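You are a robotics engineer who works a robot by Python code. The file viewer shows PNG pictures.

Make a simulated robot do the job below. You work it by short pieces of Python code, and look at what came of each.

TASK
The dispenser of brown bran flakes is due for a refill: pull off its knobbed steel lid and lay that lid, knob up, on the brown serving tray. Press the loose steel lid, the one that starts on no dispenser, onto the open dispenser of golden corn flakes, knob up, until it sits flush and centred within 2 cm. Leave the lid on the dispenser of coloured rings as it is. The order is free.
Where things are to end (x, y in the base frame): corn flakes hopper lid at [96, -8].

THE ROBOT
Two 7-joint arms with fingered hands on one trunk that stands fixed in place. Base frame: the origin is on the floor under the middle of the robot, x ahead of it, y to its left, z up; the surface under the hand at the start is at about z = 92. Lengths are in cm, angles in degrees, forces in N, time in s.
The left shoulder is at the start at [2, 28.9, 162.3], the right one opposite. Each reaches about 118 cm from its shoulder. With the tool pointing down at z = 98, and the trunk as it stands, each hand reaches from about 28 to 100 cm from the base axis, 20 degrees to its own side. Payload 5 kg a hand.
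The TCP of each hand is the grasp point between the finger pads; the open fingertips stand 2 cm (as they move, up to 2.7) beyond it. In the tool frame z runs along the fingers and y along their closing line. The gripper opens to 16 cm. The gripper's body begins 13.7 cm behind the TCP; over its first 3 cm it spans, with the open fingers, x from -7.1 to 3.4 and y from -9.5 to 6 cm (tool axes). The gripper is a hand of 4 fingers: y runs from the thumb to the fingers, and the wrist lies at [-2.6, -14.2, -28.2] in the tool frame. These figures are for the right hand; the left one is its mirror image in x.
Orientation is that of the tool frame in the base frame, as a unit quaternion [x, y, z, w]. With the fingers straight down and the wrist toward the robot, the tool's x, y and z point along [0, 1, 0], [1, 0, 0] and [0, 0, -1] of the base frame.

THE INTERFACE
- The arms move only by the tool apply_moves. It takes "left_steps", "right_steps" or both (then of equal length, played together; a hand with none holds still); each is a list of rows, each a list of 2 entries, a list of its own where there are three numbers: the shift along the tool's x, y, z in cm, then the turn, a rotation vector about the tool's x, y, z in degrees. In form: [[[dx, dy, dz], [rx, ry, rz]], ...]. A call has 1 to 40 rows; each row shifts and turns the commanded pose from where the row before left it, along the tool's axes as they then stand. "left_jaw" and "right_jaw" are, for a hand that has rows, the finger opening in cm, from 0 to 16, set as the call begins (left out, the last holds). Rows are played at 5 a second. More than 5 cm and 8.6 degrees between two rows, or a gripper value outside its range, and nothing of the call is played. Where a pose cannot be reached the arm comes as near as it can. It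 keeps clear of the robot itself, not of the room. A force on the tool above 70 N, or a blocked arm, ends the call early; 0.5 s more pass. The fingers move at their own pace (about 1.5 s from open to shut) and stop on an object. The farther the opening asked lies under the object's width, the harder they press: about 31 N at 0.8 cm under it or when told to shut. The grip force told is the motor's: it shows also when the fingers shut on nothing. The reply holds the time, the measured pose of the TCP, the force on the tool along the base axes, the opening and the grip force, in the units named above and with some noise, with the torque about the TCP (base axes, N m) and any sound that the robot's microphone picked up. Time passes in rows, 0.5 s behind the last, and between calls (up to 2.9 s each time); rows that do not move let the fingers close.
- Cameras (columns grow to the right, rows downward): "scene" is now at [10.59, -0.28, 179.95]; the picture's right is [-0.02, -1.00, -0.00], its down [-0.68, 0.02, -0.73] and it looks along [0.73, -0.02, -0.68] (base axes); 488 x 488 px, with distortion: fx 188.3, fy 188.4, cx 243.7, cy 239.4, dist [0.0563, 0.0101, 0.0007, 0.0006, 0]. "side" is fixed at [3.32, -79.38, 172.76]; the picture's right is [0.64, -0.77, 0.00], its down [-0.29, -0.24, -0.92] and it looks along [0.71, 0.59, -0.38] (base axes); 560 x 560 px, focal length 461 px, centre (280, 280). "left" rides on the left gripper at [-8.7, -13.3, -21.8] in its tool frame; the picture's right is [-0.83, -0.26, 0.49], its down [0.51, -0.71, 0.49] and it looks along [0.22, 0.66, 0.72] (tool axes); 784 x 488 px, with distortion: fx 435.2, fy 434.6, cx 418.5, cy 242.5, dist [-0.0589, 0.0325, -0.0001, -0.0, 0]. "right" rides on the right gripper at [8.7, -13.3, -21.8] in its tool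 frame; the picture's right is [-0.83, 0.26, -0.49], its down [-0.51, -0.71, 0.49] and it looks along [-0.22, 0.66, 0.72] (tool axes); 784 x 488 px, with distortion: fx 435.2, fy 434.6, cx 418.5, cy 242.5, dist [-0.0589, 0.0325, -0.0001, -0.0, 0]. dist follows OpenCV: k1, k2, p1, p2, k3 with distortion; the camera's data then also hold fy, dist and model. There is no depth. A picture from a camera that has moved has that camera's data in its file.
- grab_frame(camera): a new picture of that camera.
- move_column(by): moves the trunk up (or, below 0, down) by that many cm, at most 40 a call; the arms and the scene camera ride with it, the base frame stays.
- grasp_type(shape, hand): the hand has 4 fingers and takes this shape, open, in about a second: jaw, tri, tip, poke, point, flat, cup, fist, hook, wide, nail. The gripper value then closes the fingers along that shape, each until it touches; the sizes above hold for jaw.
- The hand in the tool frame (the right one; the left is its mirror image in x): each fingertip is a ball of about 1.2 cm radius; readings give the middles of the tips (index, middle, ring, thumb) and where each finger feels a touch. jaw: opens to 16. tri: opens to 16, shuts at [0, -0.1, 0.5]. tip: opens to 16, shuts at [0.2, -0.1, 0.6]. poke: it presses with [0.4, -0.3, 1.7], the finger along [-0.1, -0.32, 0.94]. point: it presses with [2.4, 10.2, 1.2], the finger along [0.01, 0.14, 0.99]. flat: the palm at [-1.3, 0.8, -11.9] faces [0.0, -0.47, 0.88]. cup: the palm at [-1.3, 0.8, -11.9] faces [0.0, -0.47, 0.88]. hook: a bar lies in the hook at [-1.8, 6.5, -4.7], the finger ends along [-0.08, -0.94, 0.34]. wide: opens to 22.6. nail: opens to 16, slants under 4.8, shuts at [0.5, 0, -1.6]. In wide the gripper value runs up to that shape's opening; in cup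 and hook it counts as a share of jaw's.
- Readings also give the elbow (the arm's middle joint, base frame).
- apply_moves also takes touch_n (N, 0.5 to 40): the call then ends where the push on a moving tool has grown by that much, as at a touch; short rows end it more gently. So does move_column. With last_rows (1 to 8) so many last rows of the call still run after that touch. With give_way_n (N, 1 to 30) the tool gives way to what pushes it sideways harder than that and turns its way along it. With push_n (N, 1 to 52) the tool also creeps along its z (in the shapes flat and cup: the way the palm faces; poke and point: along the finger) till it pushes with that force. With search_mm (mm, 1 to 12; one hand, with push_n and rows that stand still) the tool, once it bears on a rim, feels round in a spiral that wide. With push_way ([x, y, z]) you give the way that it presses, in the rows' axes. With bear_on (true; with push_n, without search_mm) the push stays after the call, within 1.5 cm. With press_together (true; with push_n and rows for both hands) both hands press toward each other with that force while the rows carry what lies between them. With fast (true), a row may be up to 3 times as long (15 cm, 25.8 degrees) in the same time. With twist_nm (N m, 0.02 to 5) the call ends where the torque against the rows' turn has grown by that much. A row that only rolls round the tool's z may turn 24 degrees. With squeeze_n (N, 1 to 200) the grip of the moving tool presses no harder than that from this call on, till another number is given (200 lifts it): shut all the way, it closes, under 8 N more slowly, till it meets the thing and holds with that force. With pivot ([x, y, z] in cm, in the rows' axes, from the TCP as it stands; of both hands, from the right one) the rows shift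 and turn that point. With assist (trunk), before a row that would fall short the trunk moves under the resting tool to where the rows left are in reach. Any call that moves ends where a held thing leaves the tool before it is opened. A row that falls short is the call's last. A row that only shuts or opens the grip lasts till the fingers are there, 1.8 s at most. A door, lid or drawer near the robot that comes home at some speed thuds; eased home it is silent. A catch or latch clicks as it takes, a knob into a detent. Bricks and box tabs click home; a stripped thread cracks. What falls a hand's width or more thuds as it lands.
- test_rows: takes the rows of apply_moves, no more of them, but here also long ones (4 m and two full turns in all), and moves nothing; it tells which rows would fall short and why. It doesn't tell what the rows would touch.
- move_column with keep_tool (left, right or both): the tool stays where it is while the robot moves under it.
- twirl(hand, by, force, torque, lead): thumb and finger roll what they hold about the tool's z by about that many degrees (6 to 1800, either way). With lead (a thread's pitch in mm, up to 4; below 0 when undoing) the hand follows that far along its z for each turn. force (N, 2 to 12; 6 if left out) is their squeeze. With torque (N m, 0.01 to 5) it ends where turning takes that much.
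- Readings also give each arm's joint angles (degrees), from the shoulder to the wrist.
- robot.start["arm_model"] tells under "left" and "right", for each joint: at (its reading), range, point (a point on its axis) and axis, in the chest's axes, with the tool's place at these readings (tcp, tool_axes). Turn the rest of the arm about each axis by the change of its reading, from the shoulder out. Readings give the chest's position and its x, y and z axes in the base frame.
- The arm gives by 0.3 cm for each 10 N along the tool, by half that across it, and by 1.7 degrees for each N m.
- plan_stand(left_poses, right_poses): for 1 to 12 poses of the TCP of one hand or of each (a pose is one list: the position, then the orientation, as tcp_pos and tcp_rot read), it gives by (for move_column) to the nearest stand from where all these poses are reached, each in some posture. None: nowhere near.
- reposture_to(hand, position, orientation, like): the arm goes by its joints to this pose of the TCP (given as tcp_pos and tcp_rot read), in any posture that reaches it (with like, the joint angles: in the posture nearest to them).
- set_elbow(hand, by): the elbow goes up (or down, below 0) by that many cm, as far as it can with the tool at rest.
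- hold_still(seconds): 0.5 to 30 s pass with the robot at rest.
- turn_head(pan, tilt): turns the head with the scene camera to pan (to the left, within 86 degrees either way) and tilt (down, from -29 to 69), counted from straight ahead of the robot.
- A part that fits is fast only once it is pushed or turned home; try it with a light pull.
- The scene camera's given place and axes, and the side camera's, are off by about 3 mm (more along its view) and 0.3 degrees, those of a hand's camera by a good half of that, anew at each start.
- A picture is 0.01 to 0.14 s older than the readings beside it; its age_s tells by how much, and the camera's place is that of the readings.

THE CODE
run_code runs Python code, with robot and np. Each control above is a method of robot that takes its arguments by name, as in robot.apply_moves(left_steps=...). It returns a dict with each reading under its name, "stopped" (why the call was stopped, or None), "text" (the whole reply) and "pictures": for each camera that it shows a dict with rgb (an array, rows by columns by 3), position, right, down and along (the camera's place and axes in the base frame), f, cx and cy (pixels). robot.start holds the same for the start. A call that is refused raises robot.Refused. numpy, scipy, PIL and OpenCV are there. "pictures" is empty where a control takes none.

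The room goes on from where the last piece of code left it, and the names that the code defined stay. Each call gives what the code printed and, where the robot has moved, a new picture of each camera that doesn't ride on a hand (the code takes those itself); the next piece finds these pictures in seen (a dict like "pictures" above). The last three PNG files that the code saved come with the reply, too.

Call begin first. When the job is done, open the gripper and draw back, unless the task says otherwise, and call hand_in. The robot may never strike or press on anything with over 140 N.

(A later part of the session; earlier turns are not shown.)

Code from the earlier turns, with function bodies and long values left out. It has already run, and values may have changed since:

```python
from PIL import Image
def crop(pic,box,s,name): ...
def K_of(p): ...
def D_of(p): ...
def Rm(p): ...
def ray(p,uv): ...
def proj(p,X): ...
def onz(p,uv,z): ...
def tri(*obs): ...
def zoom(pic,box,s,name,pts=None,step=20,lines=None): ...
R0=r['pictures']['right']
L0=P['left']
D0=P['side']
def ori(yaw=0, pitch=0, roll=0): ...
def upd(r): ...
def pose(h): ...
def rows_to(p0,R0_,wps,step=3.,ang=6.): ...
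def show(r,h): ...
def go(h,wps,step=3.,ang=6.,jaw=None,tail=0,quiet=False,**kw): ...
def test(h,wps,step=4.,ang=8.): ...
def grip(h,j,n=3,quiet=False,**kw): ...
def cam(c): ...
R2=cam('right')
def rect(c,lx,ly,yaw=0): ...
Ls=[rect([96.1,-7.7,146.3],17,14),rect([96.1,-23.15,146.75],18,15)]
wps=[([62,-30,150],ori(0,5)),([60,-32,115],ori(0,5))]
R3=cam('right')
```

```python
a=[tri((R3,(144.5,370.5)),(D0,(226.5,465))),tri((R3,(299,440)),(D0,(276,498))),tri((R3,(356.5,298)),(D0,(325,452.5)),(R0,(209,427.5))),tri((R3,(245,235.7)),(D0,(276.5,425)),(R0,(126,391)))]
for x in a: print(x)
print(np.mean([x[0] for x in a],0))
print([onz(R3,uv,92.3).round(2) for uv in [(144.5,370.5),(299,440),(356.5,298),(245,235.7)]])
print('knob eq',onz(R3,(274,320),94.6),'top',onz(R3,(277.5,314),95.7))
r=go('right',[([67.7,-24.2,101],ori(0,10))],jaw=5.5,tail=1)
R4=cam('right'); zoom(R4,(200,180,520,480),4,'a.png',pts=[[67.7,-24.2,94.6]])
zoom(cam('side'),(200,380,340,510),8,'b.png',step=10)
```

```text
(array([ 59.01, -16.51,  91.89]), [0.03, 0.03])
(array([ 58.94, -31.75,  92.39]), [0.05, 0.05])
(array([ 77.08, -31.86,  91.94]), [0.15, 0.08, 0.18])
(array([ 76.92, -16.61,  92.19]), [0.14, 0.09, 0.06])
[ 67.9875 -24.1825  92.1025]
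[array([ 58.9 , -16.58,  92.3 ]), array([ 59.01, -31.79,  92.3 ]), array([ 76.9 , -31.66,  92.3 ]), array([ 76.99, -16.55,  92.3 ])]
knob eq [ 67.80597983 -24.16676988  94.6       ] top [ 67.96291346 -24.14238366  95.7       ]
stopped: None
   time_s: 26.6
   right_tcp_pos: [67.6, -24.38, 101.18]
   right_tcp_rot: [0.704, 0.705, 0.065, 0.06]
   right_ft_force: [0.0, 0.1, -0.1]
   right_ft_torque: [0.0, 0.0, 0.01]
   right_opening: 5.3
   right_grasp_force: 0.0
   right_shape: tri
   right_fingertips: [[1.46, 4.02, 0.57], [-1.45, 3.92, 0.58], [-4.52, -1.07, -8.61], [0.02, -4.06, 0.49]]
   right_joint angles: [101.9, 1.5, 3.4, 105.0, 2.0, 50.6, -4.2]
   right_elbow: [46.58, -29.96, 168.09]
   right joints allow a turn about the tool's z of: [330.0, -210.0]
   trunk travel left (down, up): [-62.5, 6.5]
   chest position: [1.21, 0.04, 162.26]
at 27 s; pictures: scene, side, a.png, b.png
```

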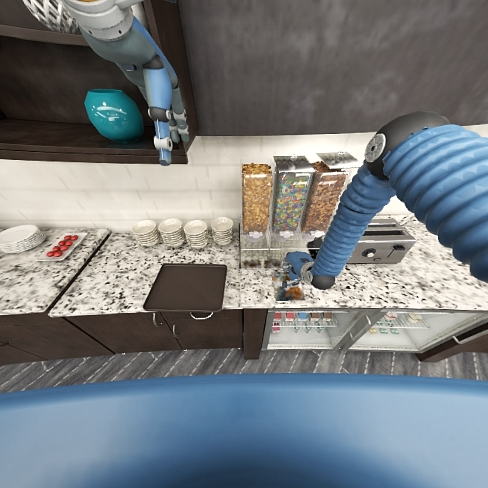

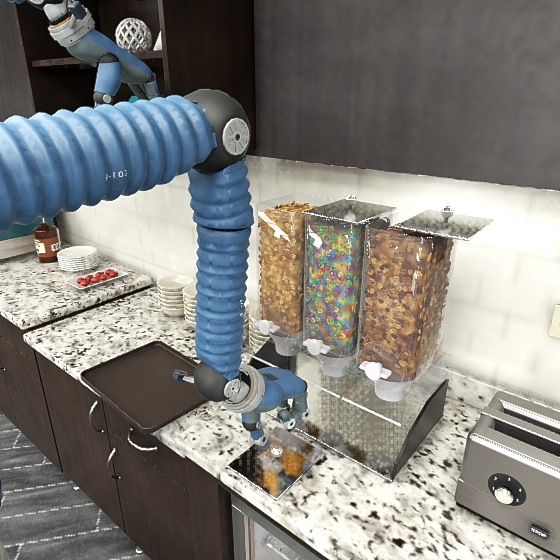

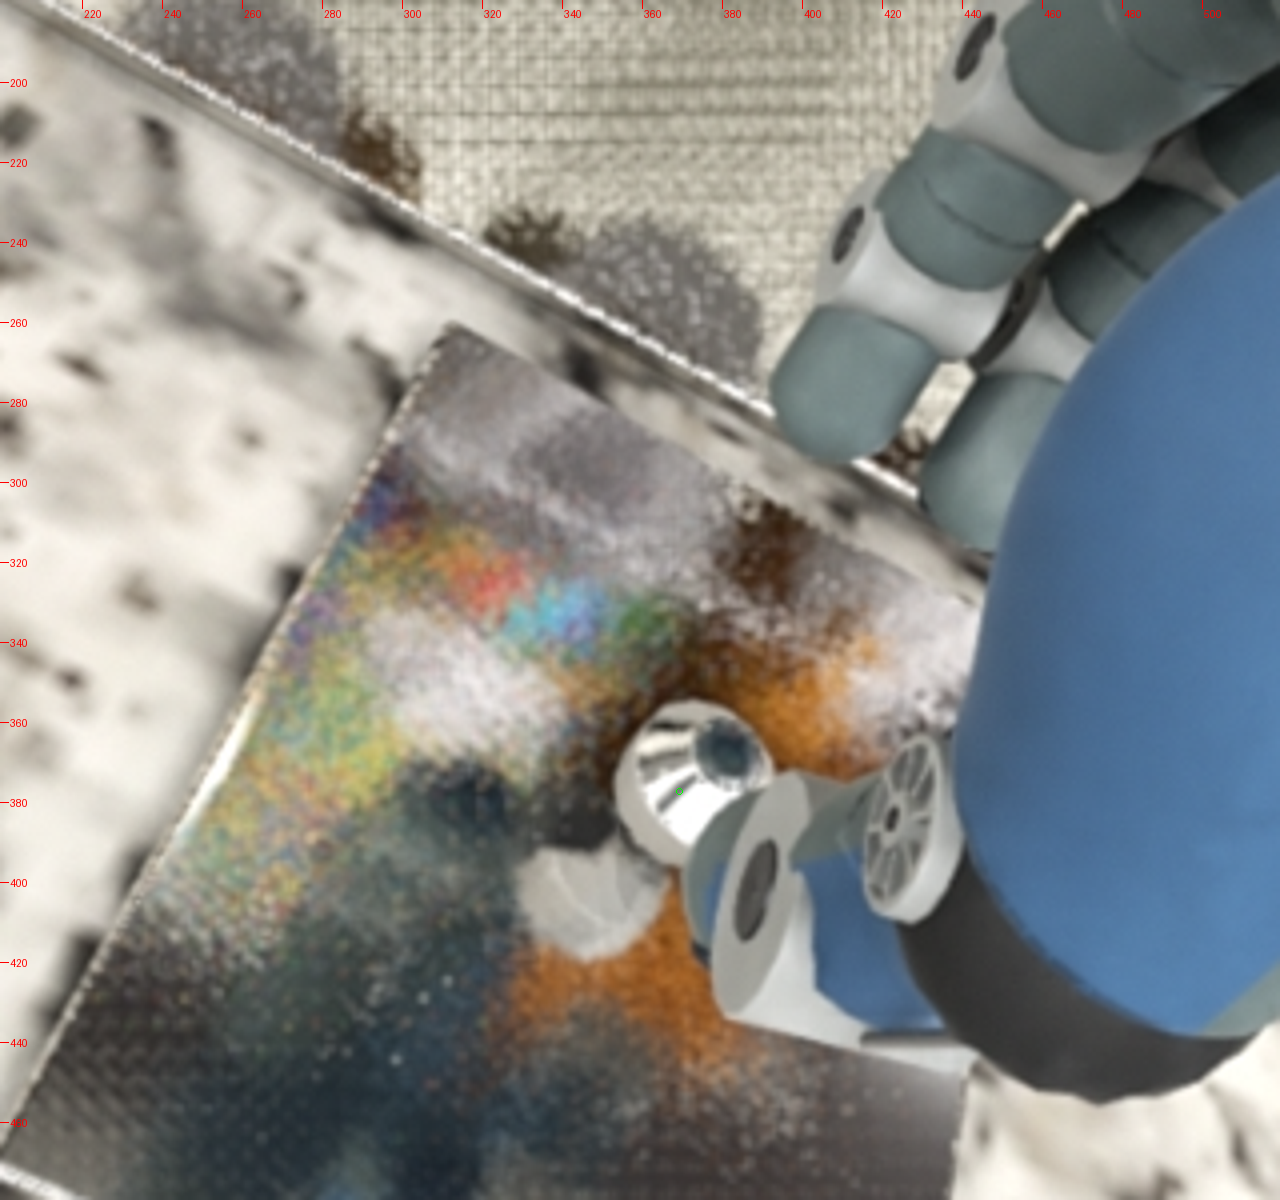

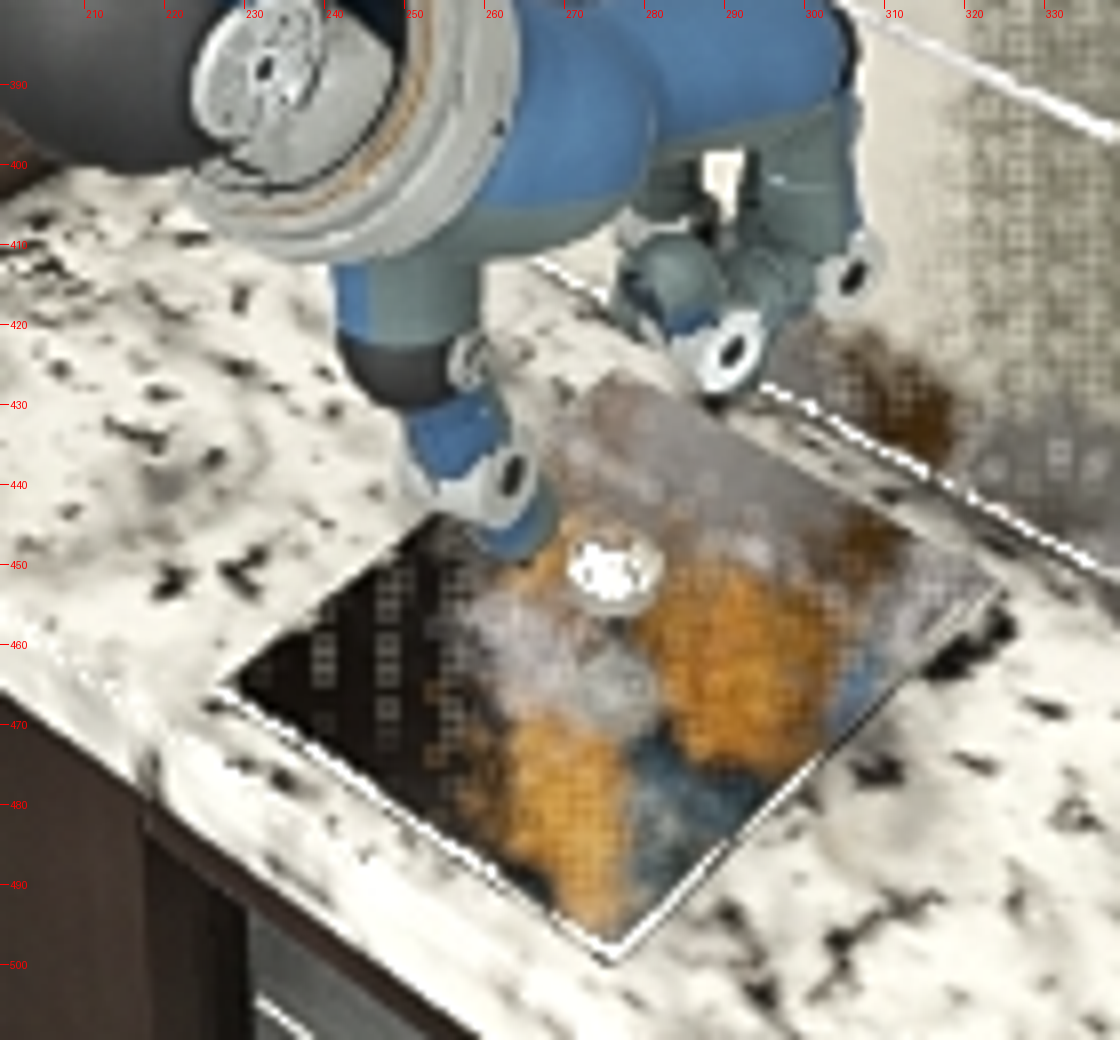

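```python
print(tri((R4,(373,375.5)),(R3,(274,320)),(D0,(276.3,450.7))), onz(R4,(373,375.5),94.6))
G=ori(0,8)
r=go('right',[([67.85,-24.2,98],G)],jaw=5.0,tail=1,quiet=True)
print(r['right_tcp_pos'],r['right_tcp_rot'])
r=go('right',[([67.85,-24.2,94.4],G)],step=0.4,touch_n=3)
R5=cam('right'); zoom(R5,(280,220,500,440),5,'a.png',pts=[[67.9,-24.2,94.6]])
zoom(cam('side'),(200,380,340,510),8,'b.png',step=10)
```

```text
(array([ 67.8 , -24.28,  94.66]), [0.15, 0.12, 0.1]) [ 67.97336955 -24.42175954  94.6       ]
[67.76, -24.12, 97.89] [0.704, 0.706, 0.045, 0.051]
stopped: stopped in row 9 (right hand): the force on the tool changed by as much as was asked; the commanded pose now lies on the row's line, as far along as the tool got
   time_s: 30.0
   right_tcp_pos: [68.1, -24.12, 95.29]
   right_tcp_rot: [0.705, 0.706, 0.048, 0.046]
   right_ft_force: [0.0, -0.6, 0.3]
   right_ft_torque: [0.0, 0.07, 0.01]
   right_opening: 5.1
   right_grasp_force: 0.2
   right_shape: tri
   right_fingertips: [[1.49, 3.75, 0.61], [-1.47, 3.89, 0.54], [-4.47, -1.08, -8.62], [-0.01, -3.89, 0.44]]
   right_touch: [-, -, -, [0.56, -4.37, 2.08]]
   right_joint angles: [95.4, 0.8, 3.3, 96.8, 2.5, 46.6, -4.4]
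   right_elbow: [46.65, -29.2, 162.91]
   right joints allow a turn about the tool's z of: [330.0, -220.0]
   trunk travel left (down, up): [-62.5, 6.5]
   chest position: [1.32, 0.22, 162.18]
   stopped in row 9 (right hand): the force on the tool changed by as much as was asked; the commanded pose now lies on the row's line, as far along as the tool got
at 30 s; pictures: scene, side, a.png, b.png
```

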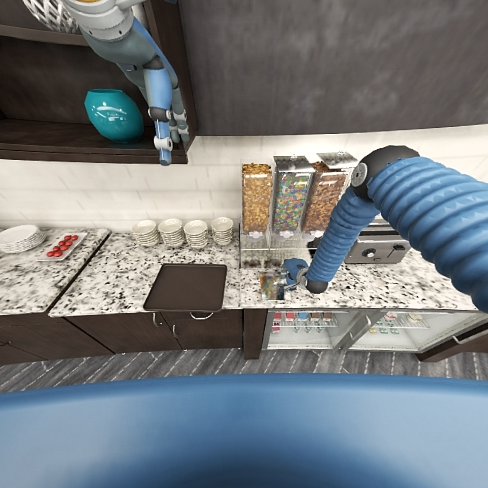

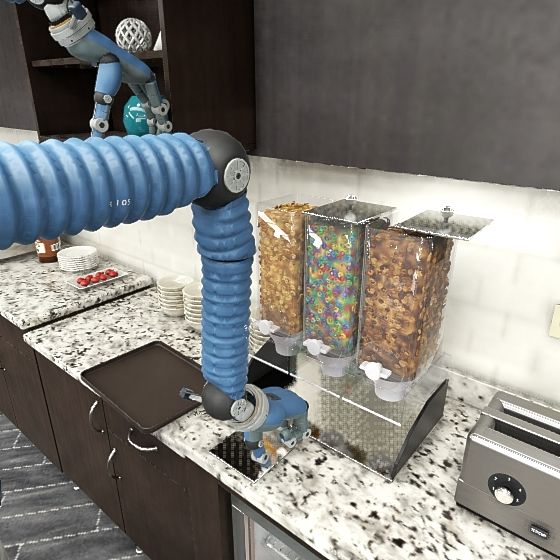

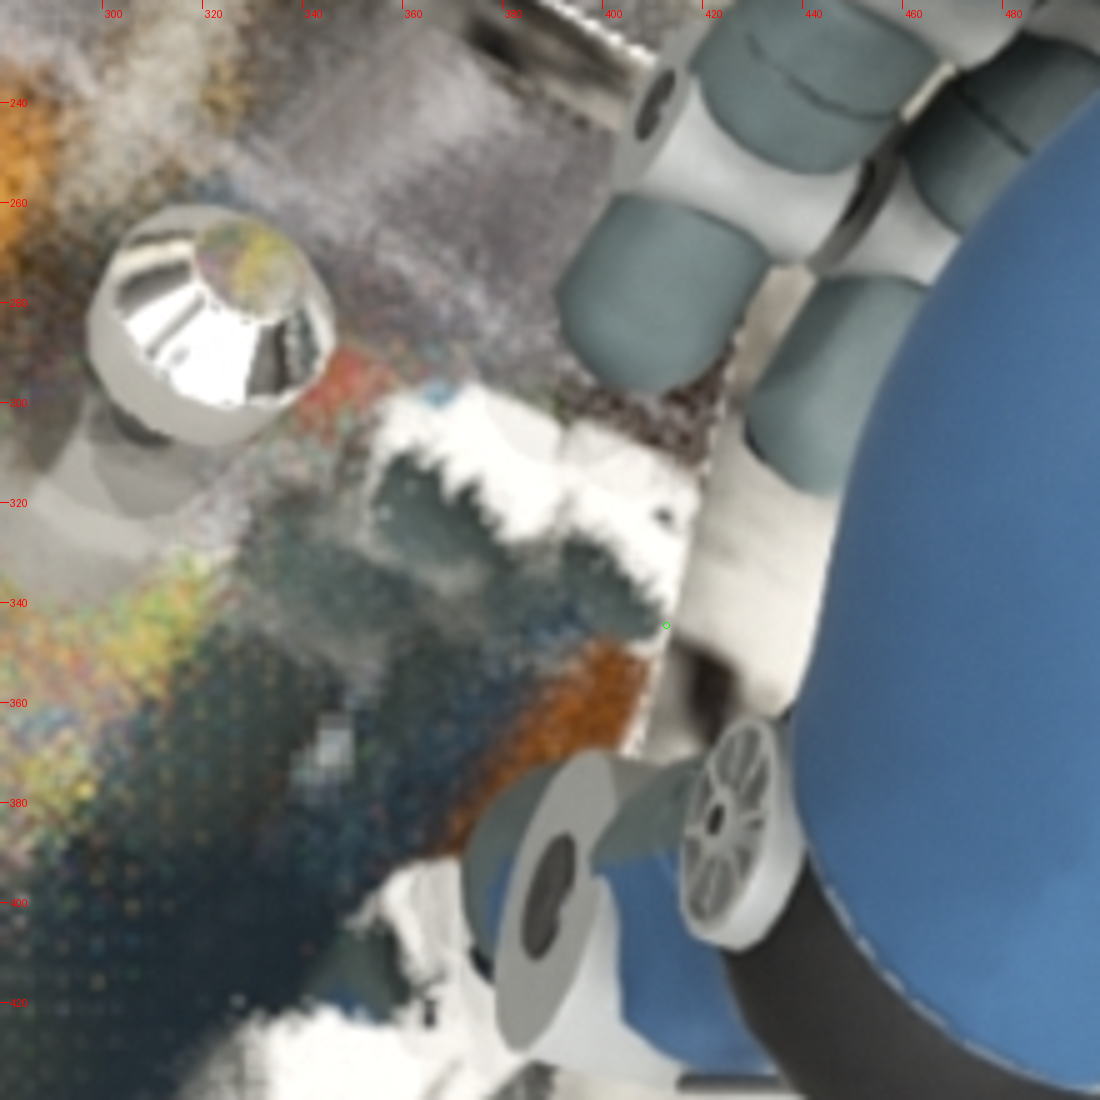

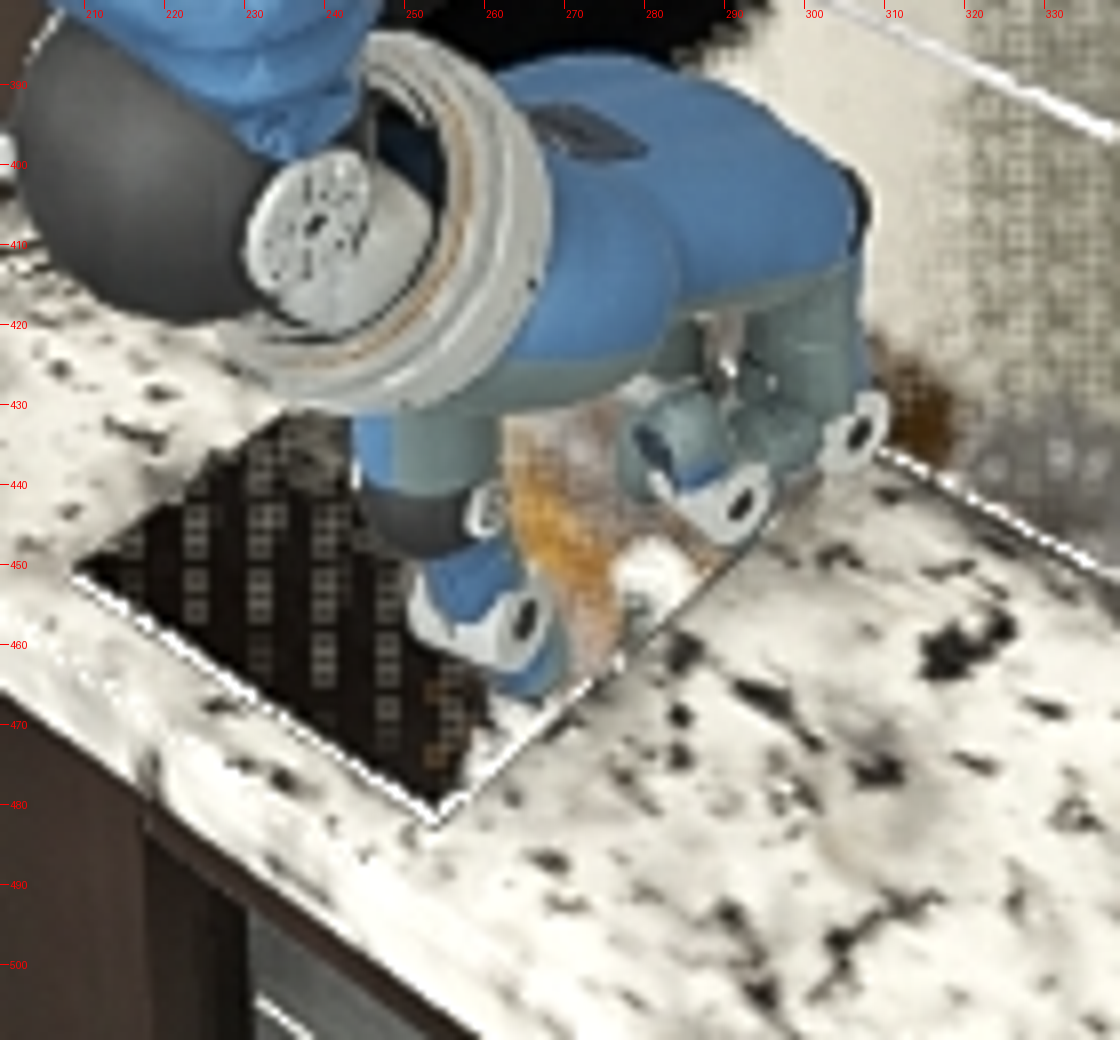

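```python
r=go('right',[([68.0,-24.15,101],G)],step=1.5,tail=2)
R6=cam('right'); Image.fromarray(R6['rgb']).save('a.png')
D1=cam('side')
zoom(D1,(190,380,340,510),8,'b.png',step=10)
zoom(R6,(100,160,440,488),4,'c.png')
```

```text
stopped: None
   time_s: 31.3
   right_tcp_pos: [67.84, -24.0, 101.05]
   right_tcp_rot: [0.705, 0.705, 0.052, 0.052]
   right_ft_force: [0.4, -0.4, -0.3]
   right_mean force: [-0.16, -0.35, 0.93]
   right_ft_torque: [0.03, 0.03, -0.04]
   right_opening: 5.11
   right_grasp_force: 0.1
   right_shape: tri
   right_fingertips: [[1.49, 3.75, 0.61], [-1.47, 3.89, 0.54], [-4.47, -1.08, -8.62], [-0.01, -3.89, 0.44]]
   right_joint angles: [102.3, 0.8, 3.3, 103.9, 3.1, 47.5, -4.6]
   right_elbow: [46.22, -29.17, 168.43]
   right joints allow a turn about the tool's z of: [330.0, -210.0]
   trunk travel left (down, up): [-62.5, 6.5]
   chest position: [1.23, 0.16, 162.26]
at 31 s; pictures: scene, side, a.png, b.png, c.png
```

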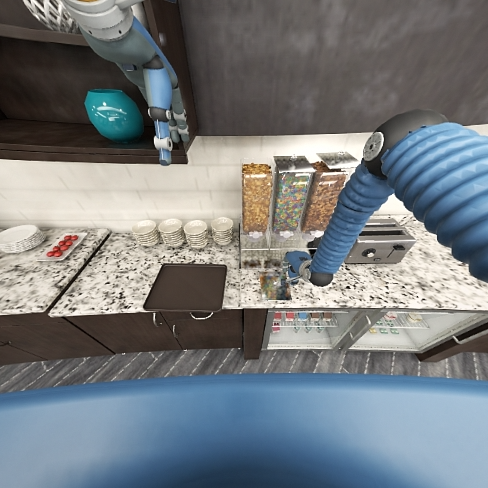

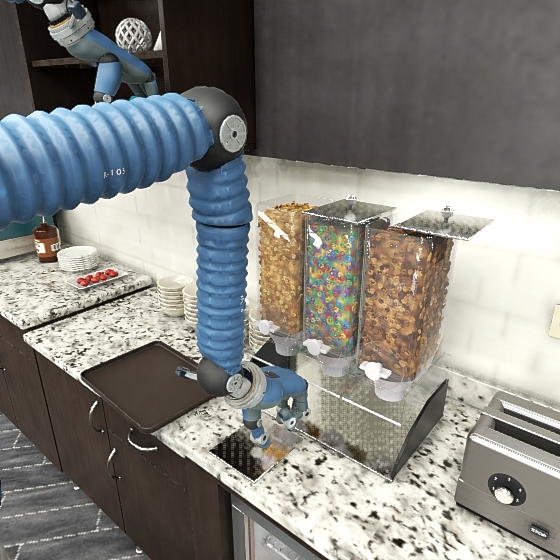

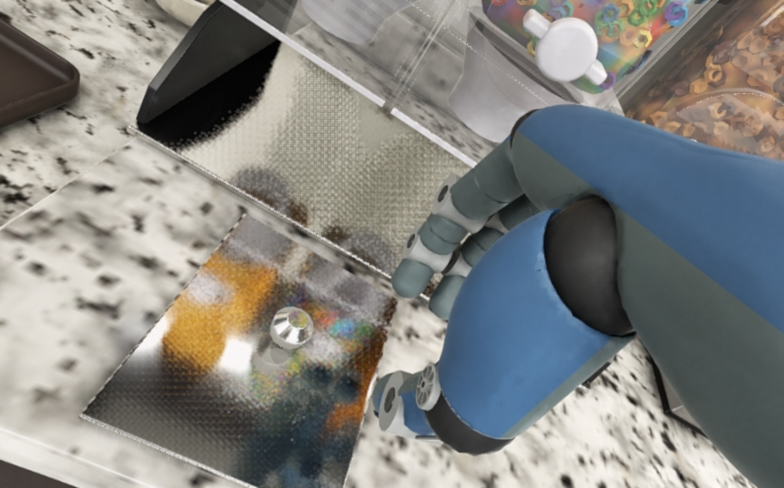

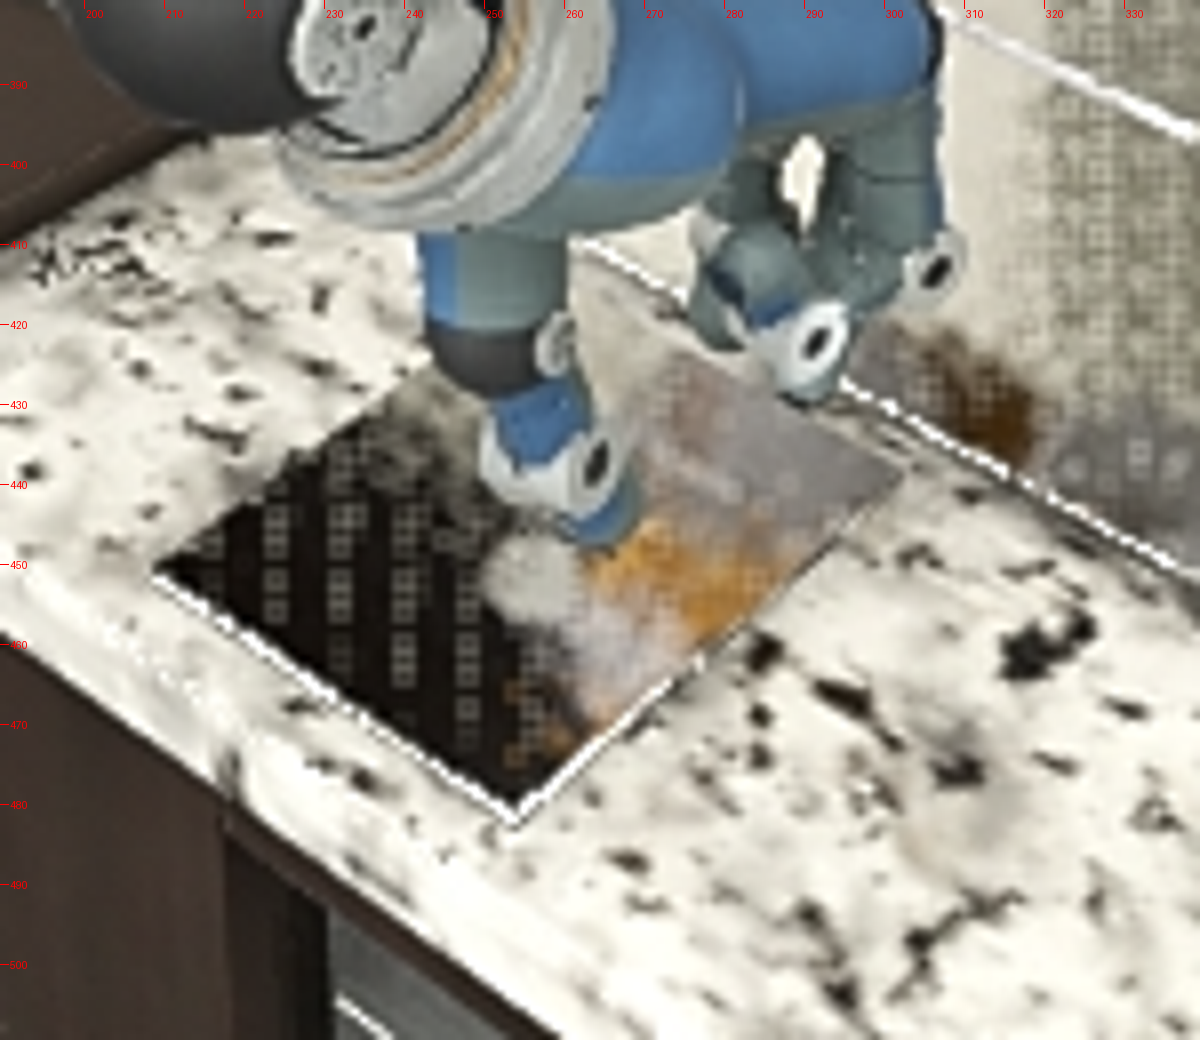

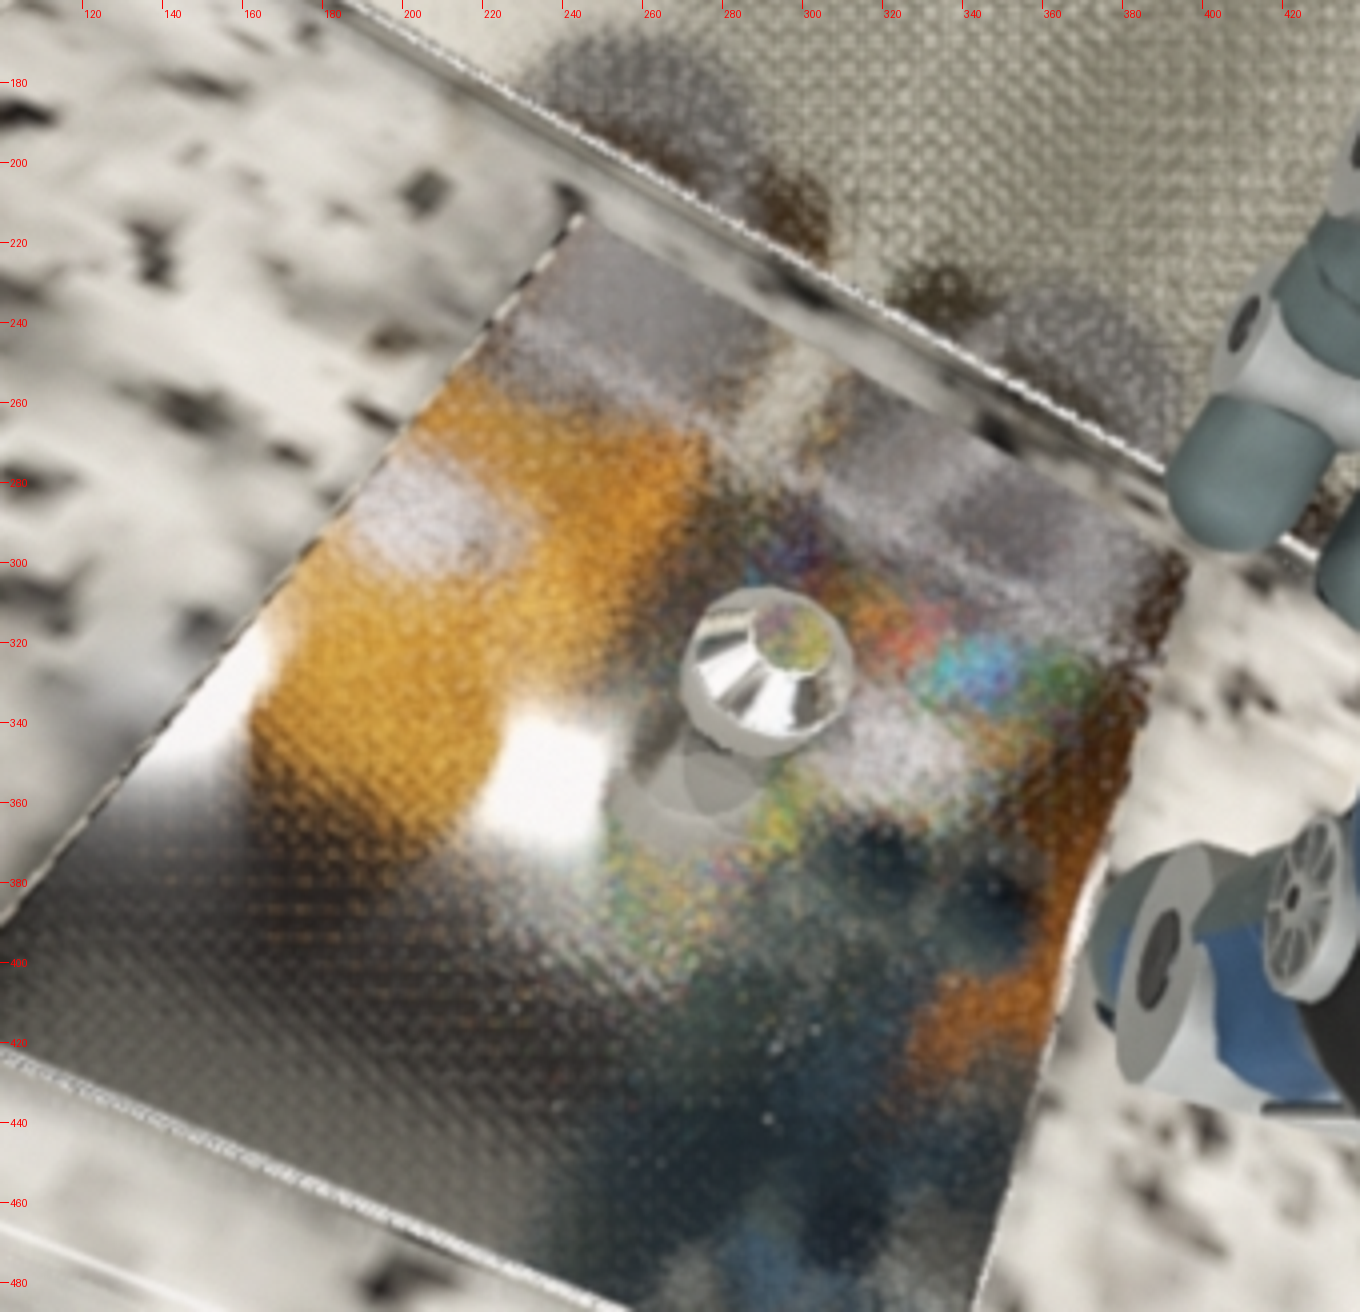

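```python
print(tri((R6,(291.5,327)),(R5,(322,284.5))), onz(R6,(291.5,327),94.7), onz(R5,(322,284.5),94.7))
print([onz(R6,uv,92.4).round(2) for uv in [(81,414),(397.5,299),(245,212)]])
print(tri((R6,(81,414)),(D1,(208,451))),tri((R6,(397.5,299)),(D1,(303,438.5))))
r=go('right',[([68.1,-17.6,101],G),([68.1,-17.6,98.5],G)],step=2,tail=2)
R7=cam('right'); zoom(R7,(280,220,500,440),5,'a.png',pts=[[68.1,-17.6,94.7]])
```

```text
(array([ 67.62, -17.36,  95.83]), [0.09, 0.09]) [ 68.36512171 -17.36793283  94.7       ] [ 68.51740069 -17.56192431  94.7       ]
[array([59.3, -9.9, 92.4]), array([ 77.47, -24.79,  92.4 ]), array([77.51, -9.74, 92.4 ])]
(array([59.4 , -9.75, 91.8 ]), [0.08, 0.08]) (array([ 77.54, -24.86,  92.08]), [0.17, 0.17])
stopped: None
   time_s: 33.0
   right_tcp_pos: [68.29, -17.79, 98.56]
   right_tcp_rot: [0.706, 0.705, 0.048, 0.047]
   right_ft_force: [0.4, 0.1, 0.0]
   right_mean force: [0.81, 0.09, -1.01]
   right_ft_torque: [0.0, 0.03, 0.01]
   right_opening: 5.11
   right_grasp_force: 0.0
   right_shape: tri
   right_fingertips: [[1.49, 3.75, 0.61], [-1.47, 3.89, 0.54], [-4.47, -1.08, -8.62], [-0.01, -3.89, 0.44]]
   right_joint angles: [99.3, -5.7, 5.5, 99.5, 10.8, 46.1, -6.0]
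   right_elbow: [46.51, -23.86, 166.11]
   right joints allow a turn about the tool's z of: [330.0, -200.0]
   trunk travel left (down, up): [-62.5, 6.5]
   chest position: [1.18, 0.04, 162.26]
at 33 s; pictures: scene, side, a.png
```

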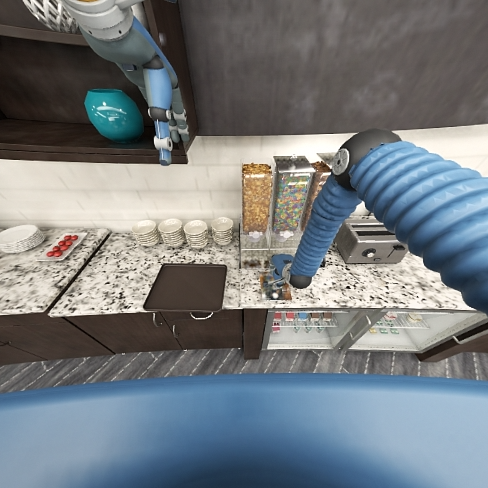

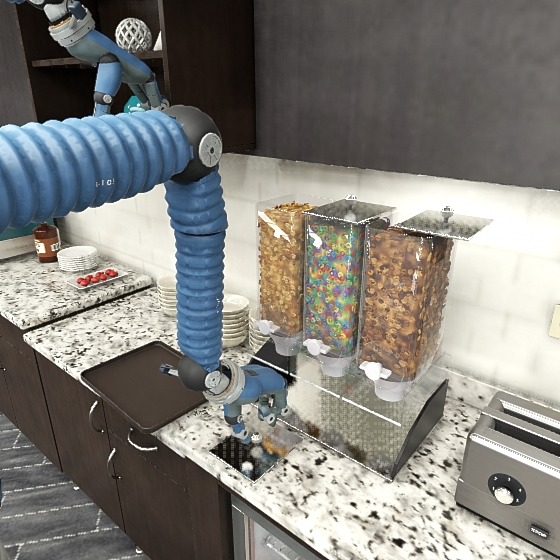

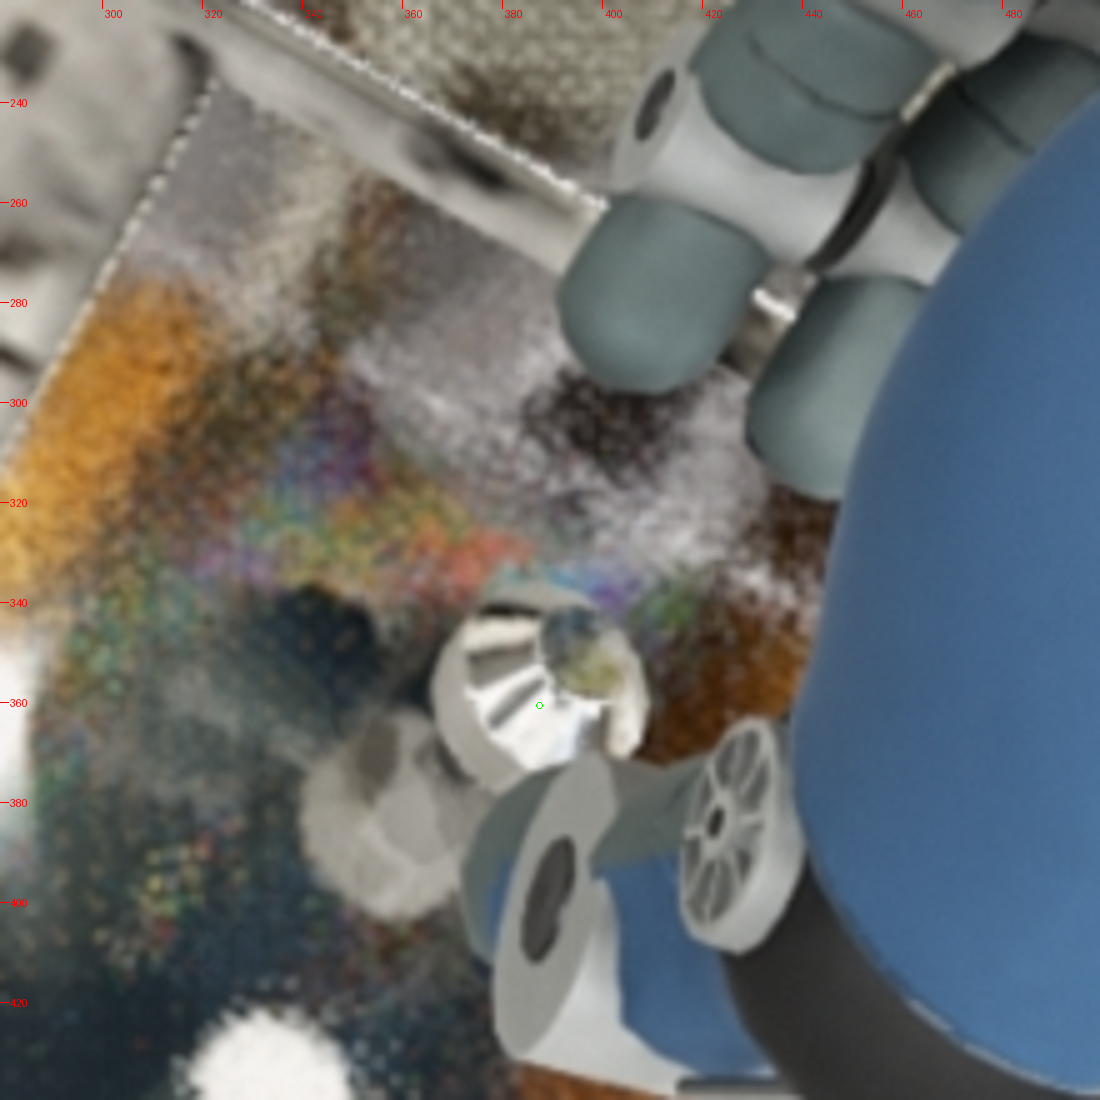

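```python
print(onz(R7,(387.5,358),94.8))
G=ori(0,4)
r=go('right',[([68.35,-17.45,97.5],G)],tail=2,quiet=True)
print(r['right_tcp_pos'],r['right_tcp_rot'])
r=go('right',[([68.35,-17.45,94.4],G)],step=0.3,touch_n=2.5)
R8=cam('right'); zoom(R8,(280,220,500,440),5,'a.png',pts=[[68.35,-17.45,94.8]])
zoom(cam('side'),(190,380,330,510),8,'b.png',step=10)
```

```text
[ 68.21874269 -17.51380963  94.8       ]
[68.23, -17.41, 97.39] [0.707, 0.706, 0.025, 0.026]
stopped: stopped in row 10 (right hand): the force on the tool changed by as much as was asked; the commanded pose now lies on the row's line, as far along as the tool got
   time_s: 36.8
   right_tcp_pos: [68.34, -17.39, 94.99]
   right_tcp_rot: [0.707, 0.706, 0.025, 0.026]
   right_ft_force: [0.2, -0.3, 0.4]
   right_ft_torque: [-0.01, 0.01, -0.03]
   right_opening: 5.13
   right_grasp_force: 0.1
   right_shape: tri
   right_fingertips: [[1.49, 3.75, 0.61], [-1.47, 3.89, 0.54], [-4.47, -1.08, -8.62], [-0.01, -3.89, 0.44]]
   right_joint angles: [96.0, -6.1, 5.0, 93.9, 11.9, 40.2, -7.0]
   right_elbow: [46.63, -23.72, 163.66]
   right joints allow a turn about the tool's z of: [140.0, -50.0]
   trunk travel left (down, up): [-62.5, 6.5]
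   chest position: [1.4, 0.11, 162.27]
   stopped in row 10 (right hand): the force on the tool changed by as much as was asked; the commanded pose now lies on the row's line, as far along as the tool got
at 37 s; pictures: scene, side, a.png, b.png
```

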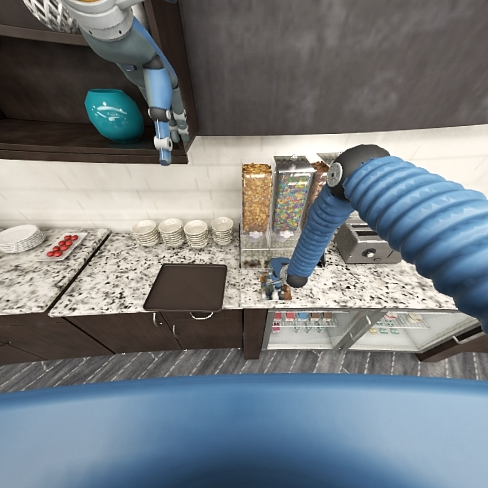

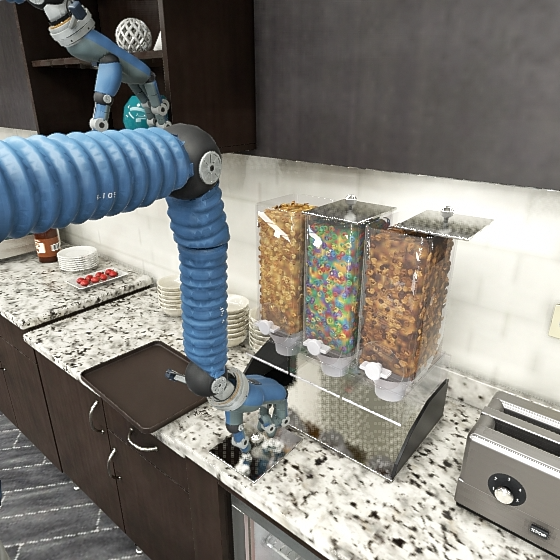

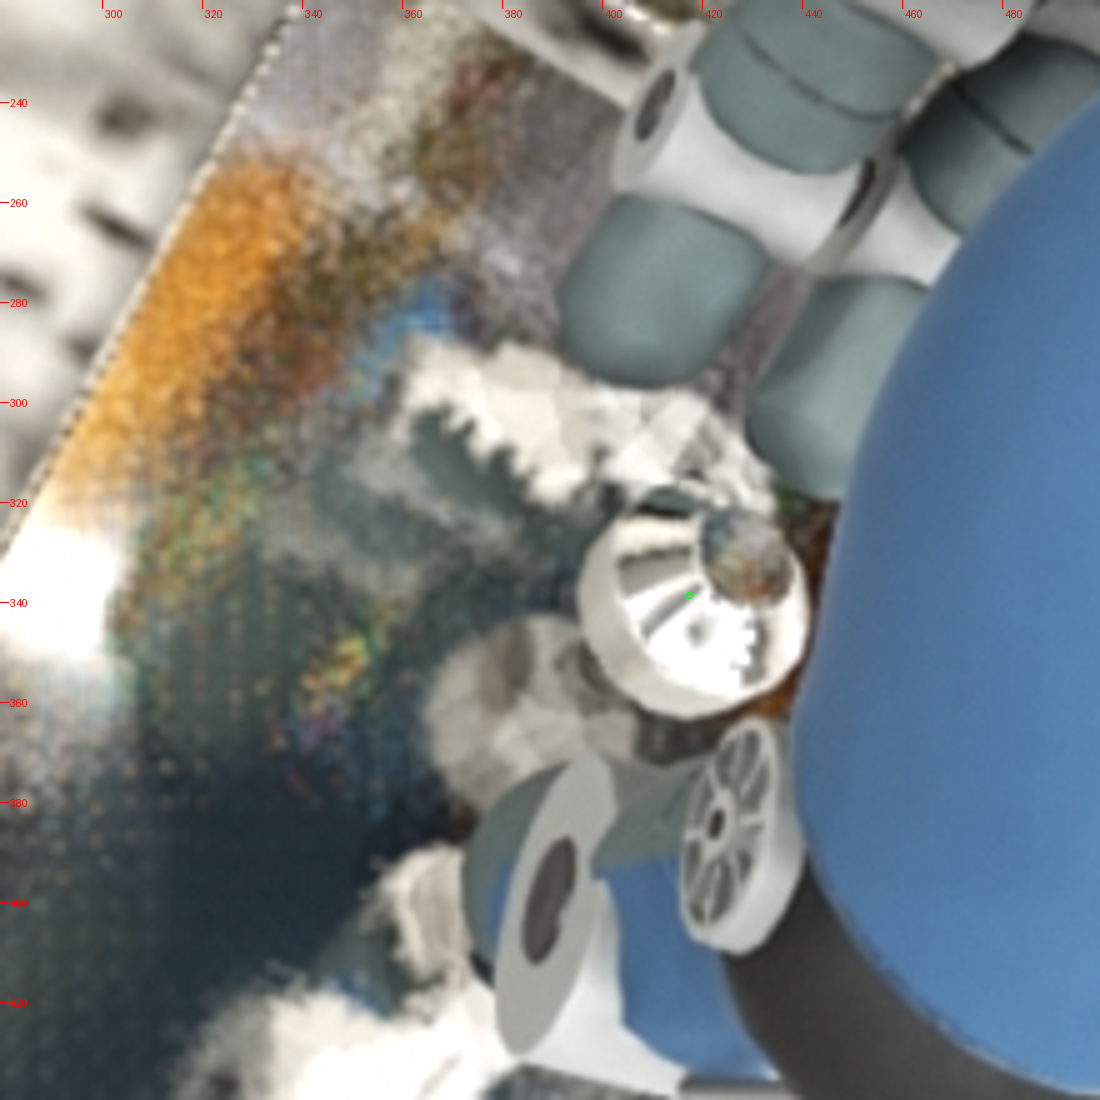

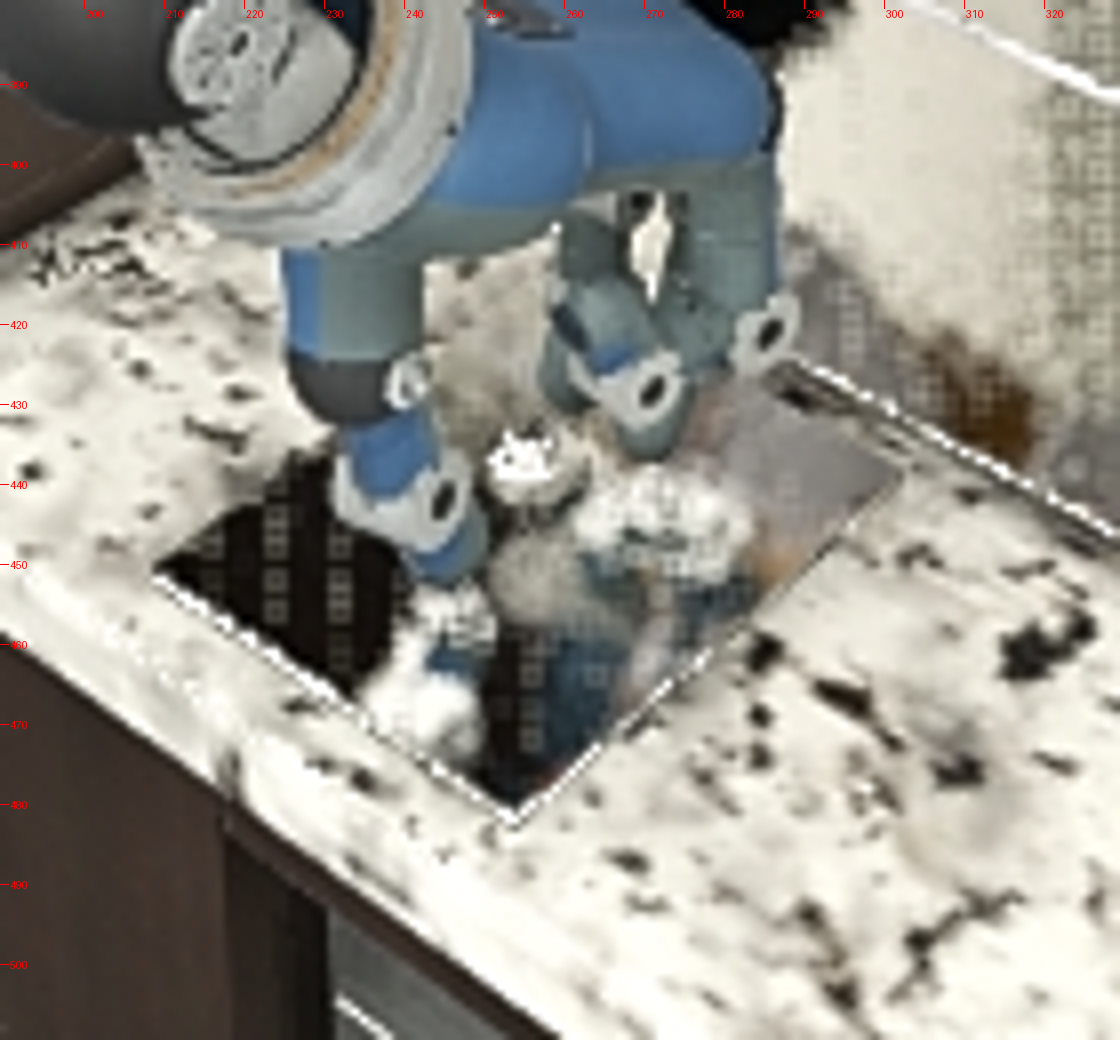

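```python
r=go('right',[([68.25,-17.42,95.05],G)],tail=1,quiet=True)
r=grip('right',3.2,n=3,quiet=True,squeeze_n=20)
r=grip('right',0,n=6,squeeze_n=20)
R9=cam('right'); zoom(R9,(280,220,500,440),5,'a.png')
zoom(cam('side'),(190,380,330,510),8,'b.png',step=10)
Image.fromarray(R9['rgb']).save('c.png')
```

```text
stopped: None
   time_s: 41.0
   right_tcp_pos: [68.28, -17.38, 94.98]
   right_tcp_rot: [0.707, 0.706, 0.025, 0.026]
   right_ft_force: [-1.0, 0.9, -0.5]
   right_mean force: [-0.18, 0.0, -0.02]
   right_ft_torque: [-0.02, -0.04, 0.02]
   right_opening: 1.3
   right_grasp_force: 13.6
   right_shape: tri
   right_fingertips: [[1.6, 1.59, 0.62], [-1.49, 2.03, 0.72], [-4.46, -0.76, -10.24], [0.07, -2.35, 0.43]]
   right_touch: [[0.88, 1.04, 0.53], [-0.95, 1.26, 0.55], -, [-0.1, -1.22, 0.41]]
   right_joint angles: [96.1, -6.2, 5.0, 94.2, 11.9, 40.6, -6.9]
   right_elbow: [46.63, -23.72, 163.66]
   right joints allow a turn about the tool's z of: [140.0, -50.0]
   trunk travel left (down, up): [-62.5, 6.5]
   chest position: [1.25, 0.15, 162.17]
at 41 s; pictures: scene, side, a.png, b.png, c.png
```

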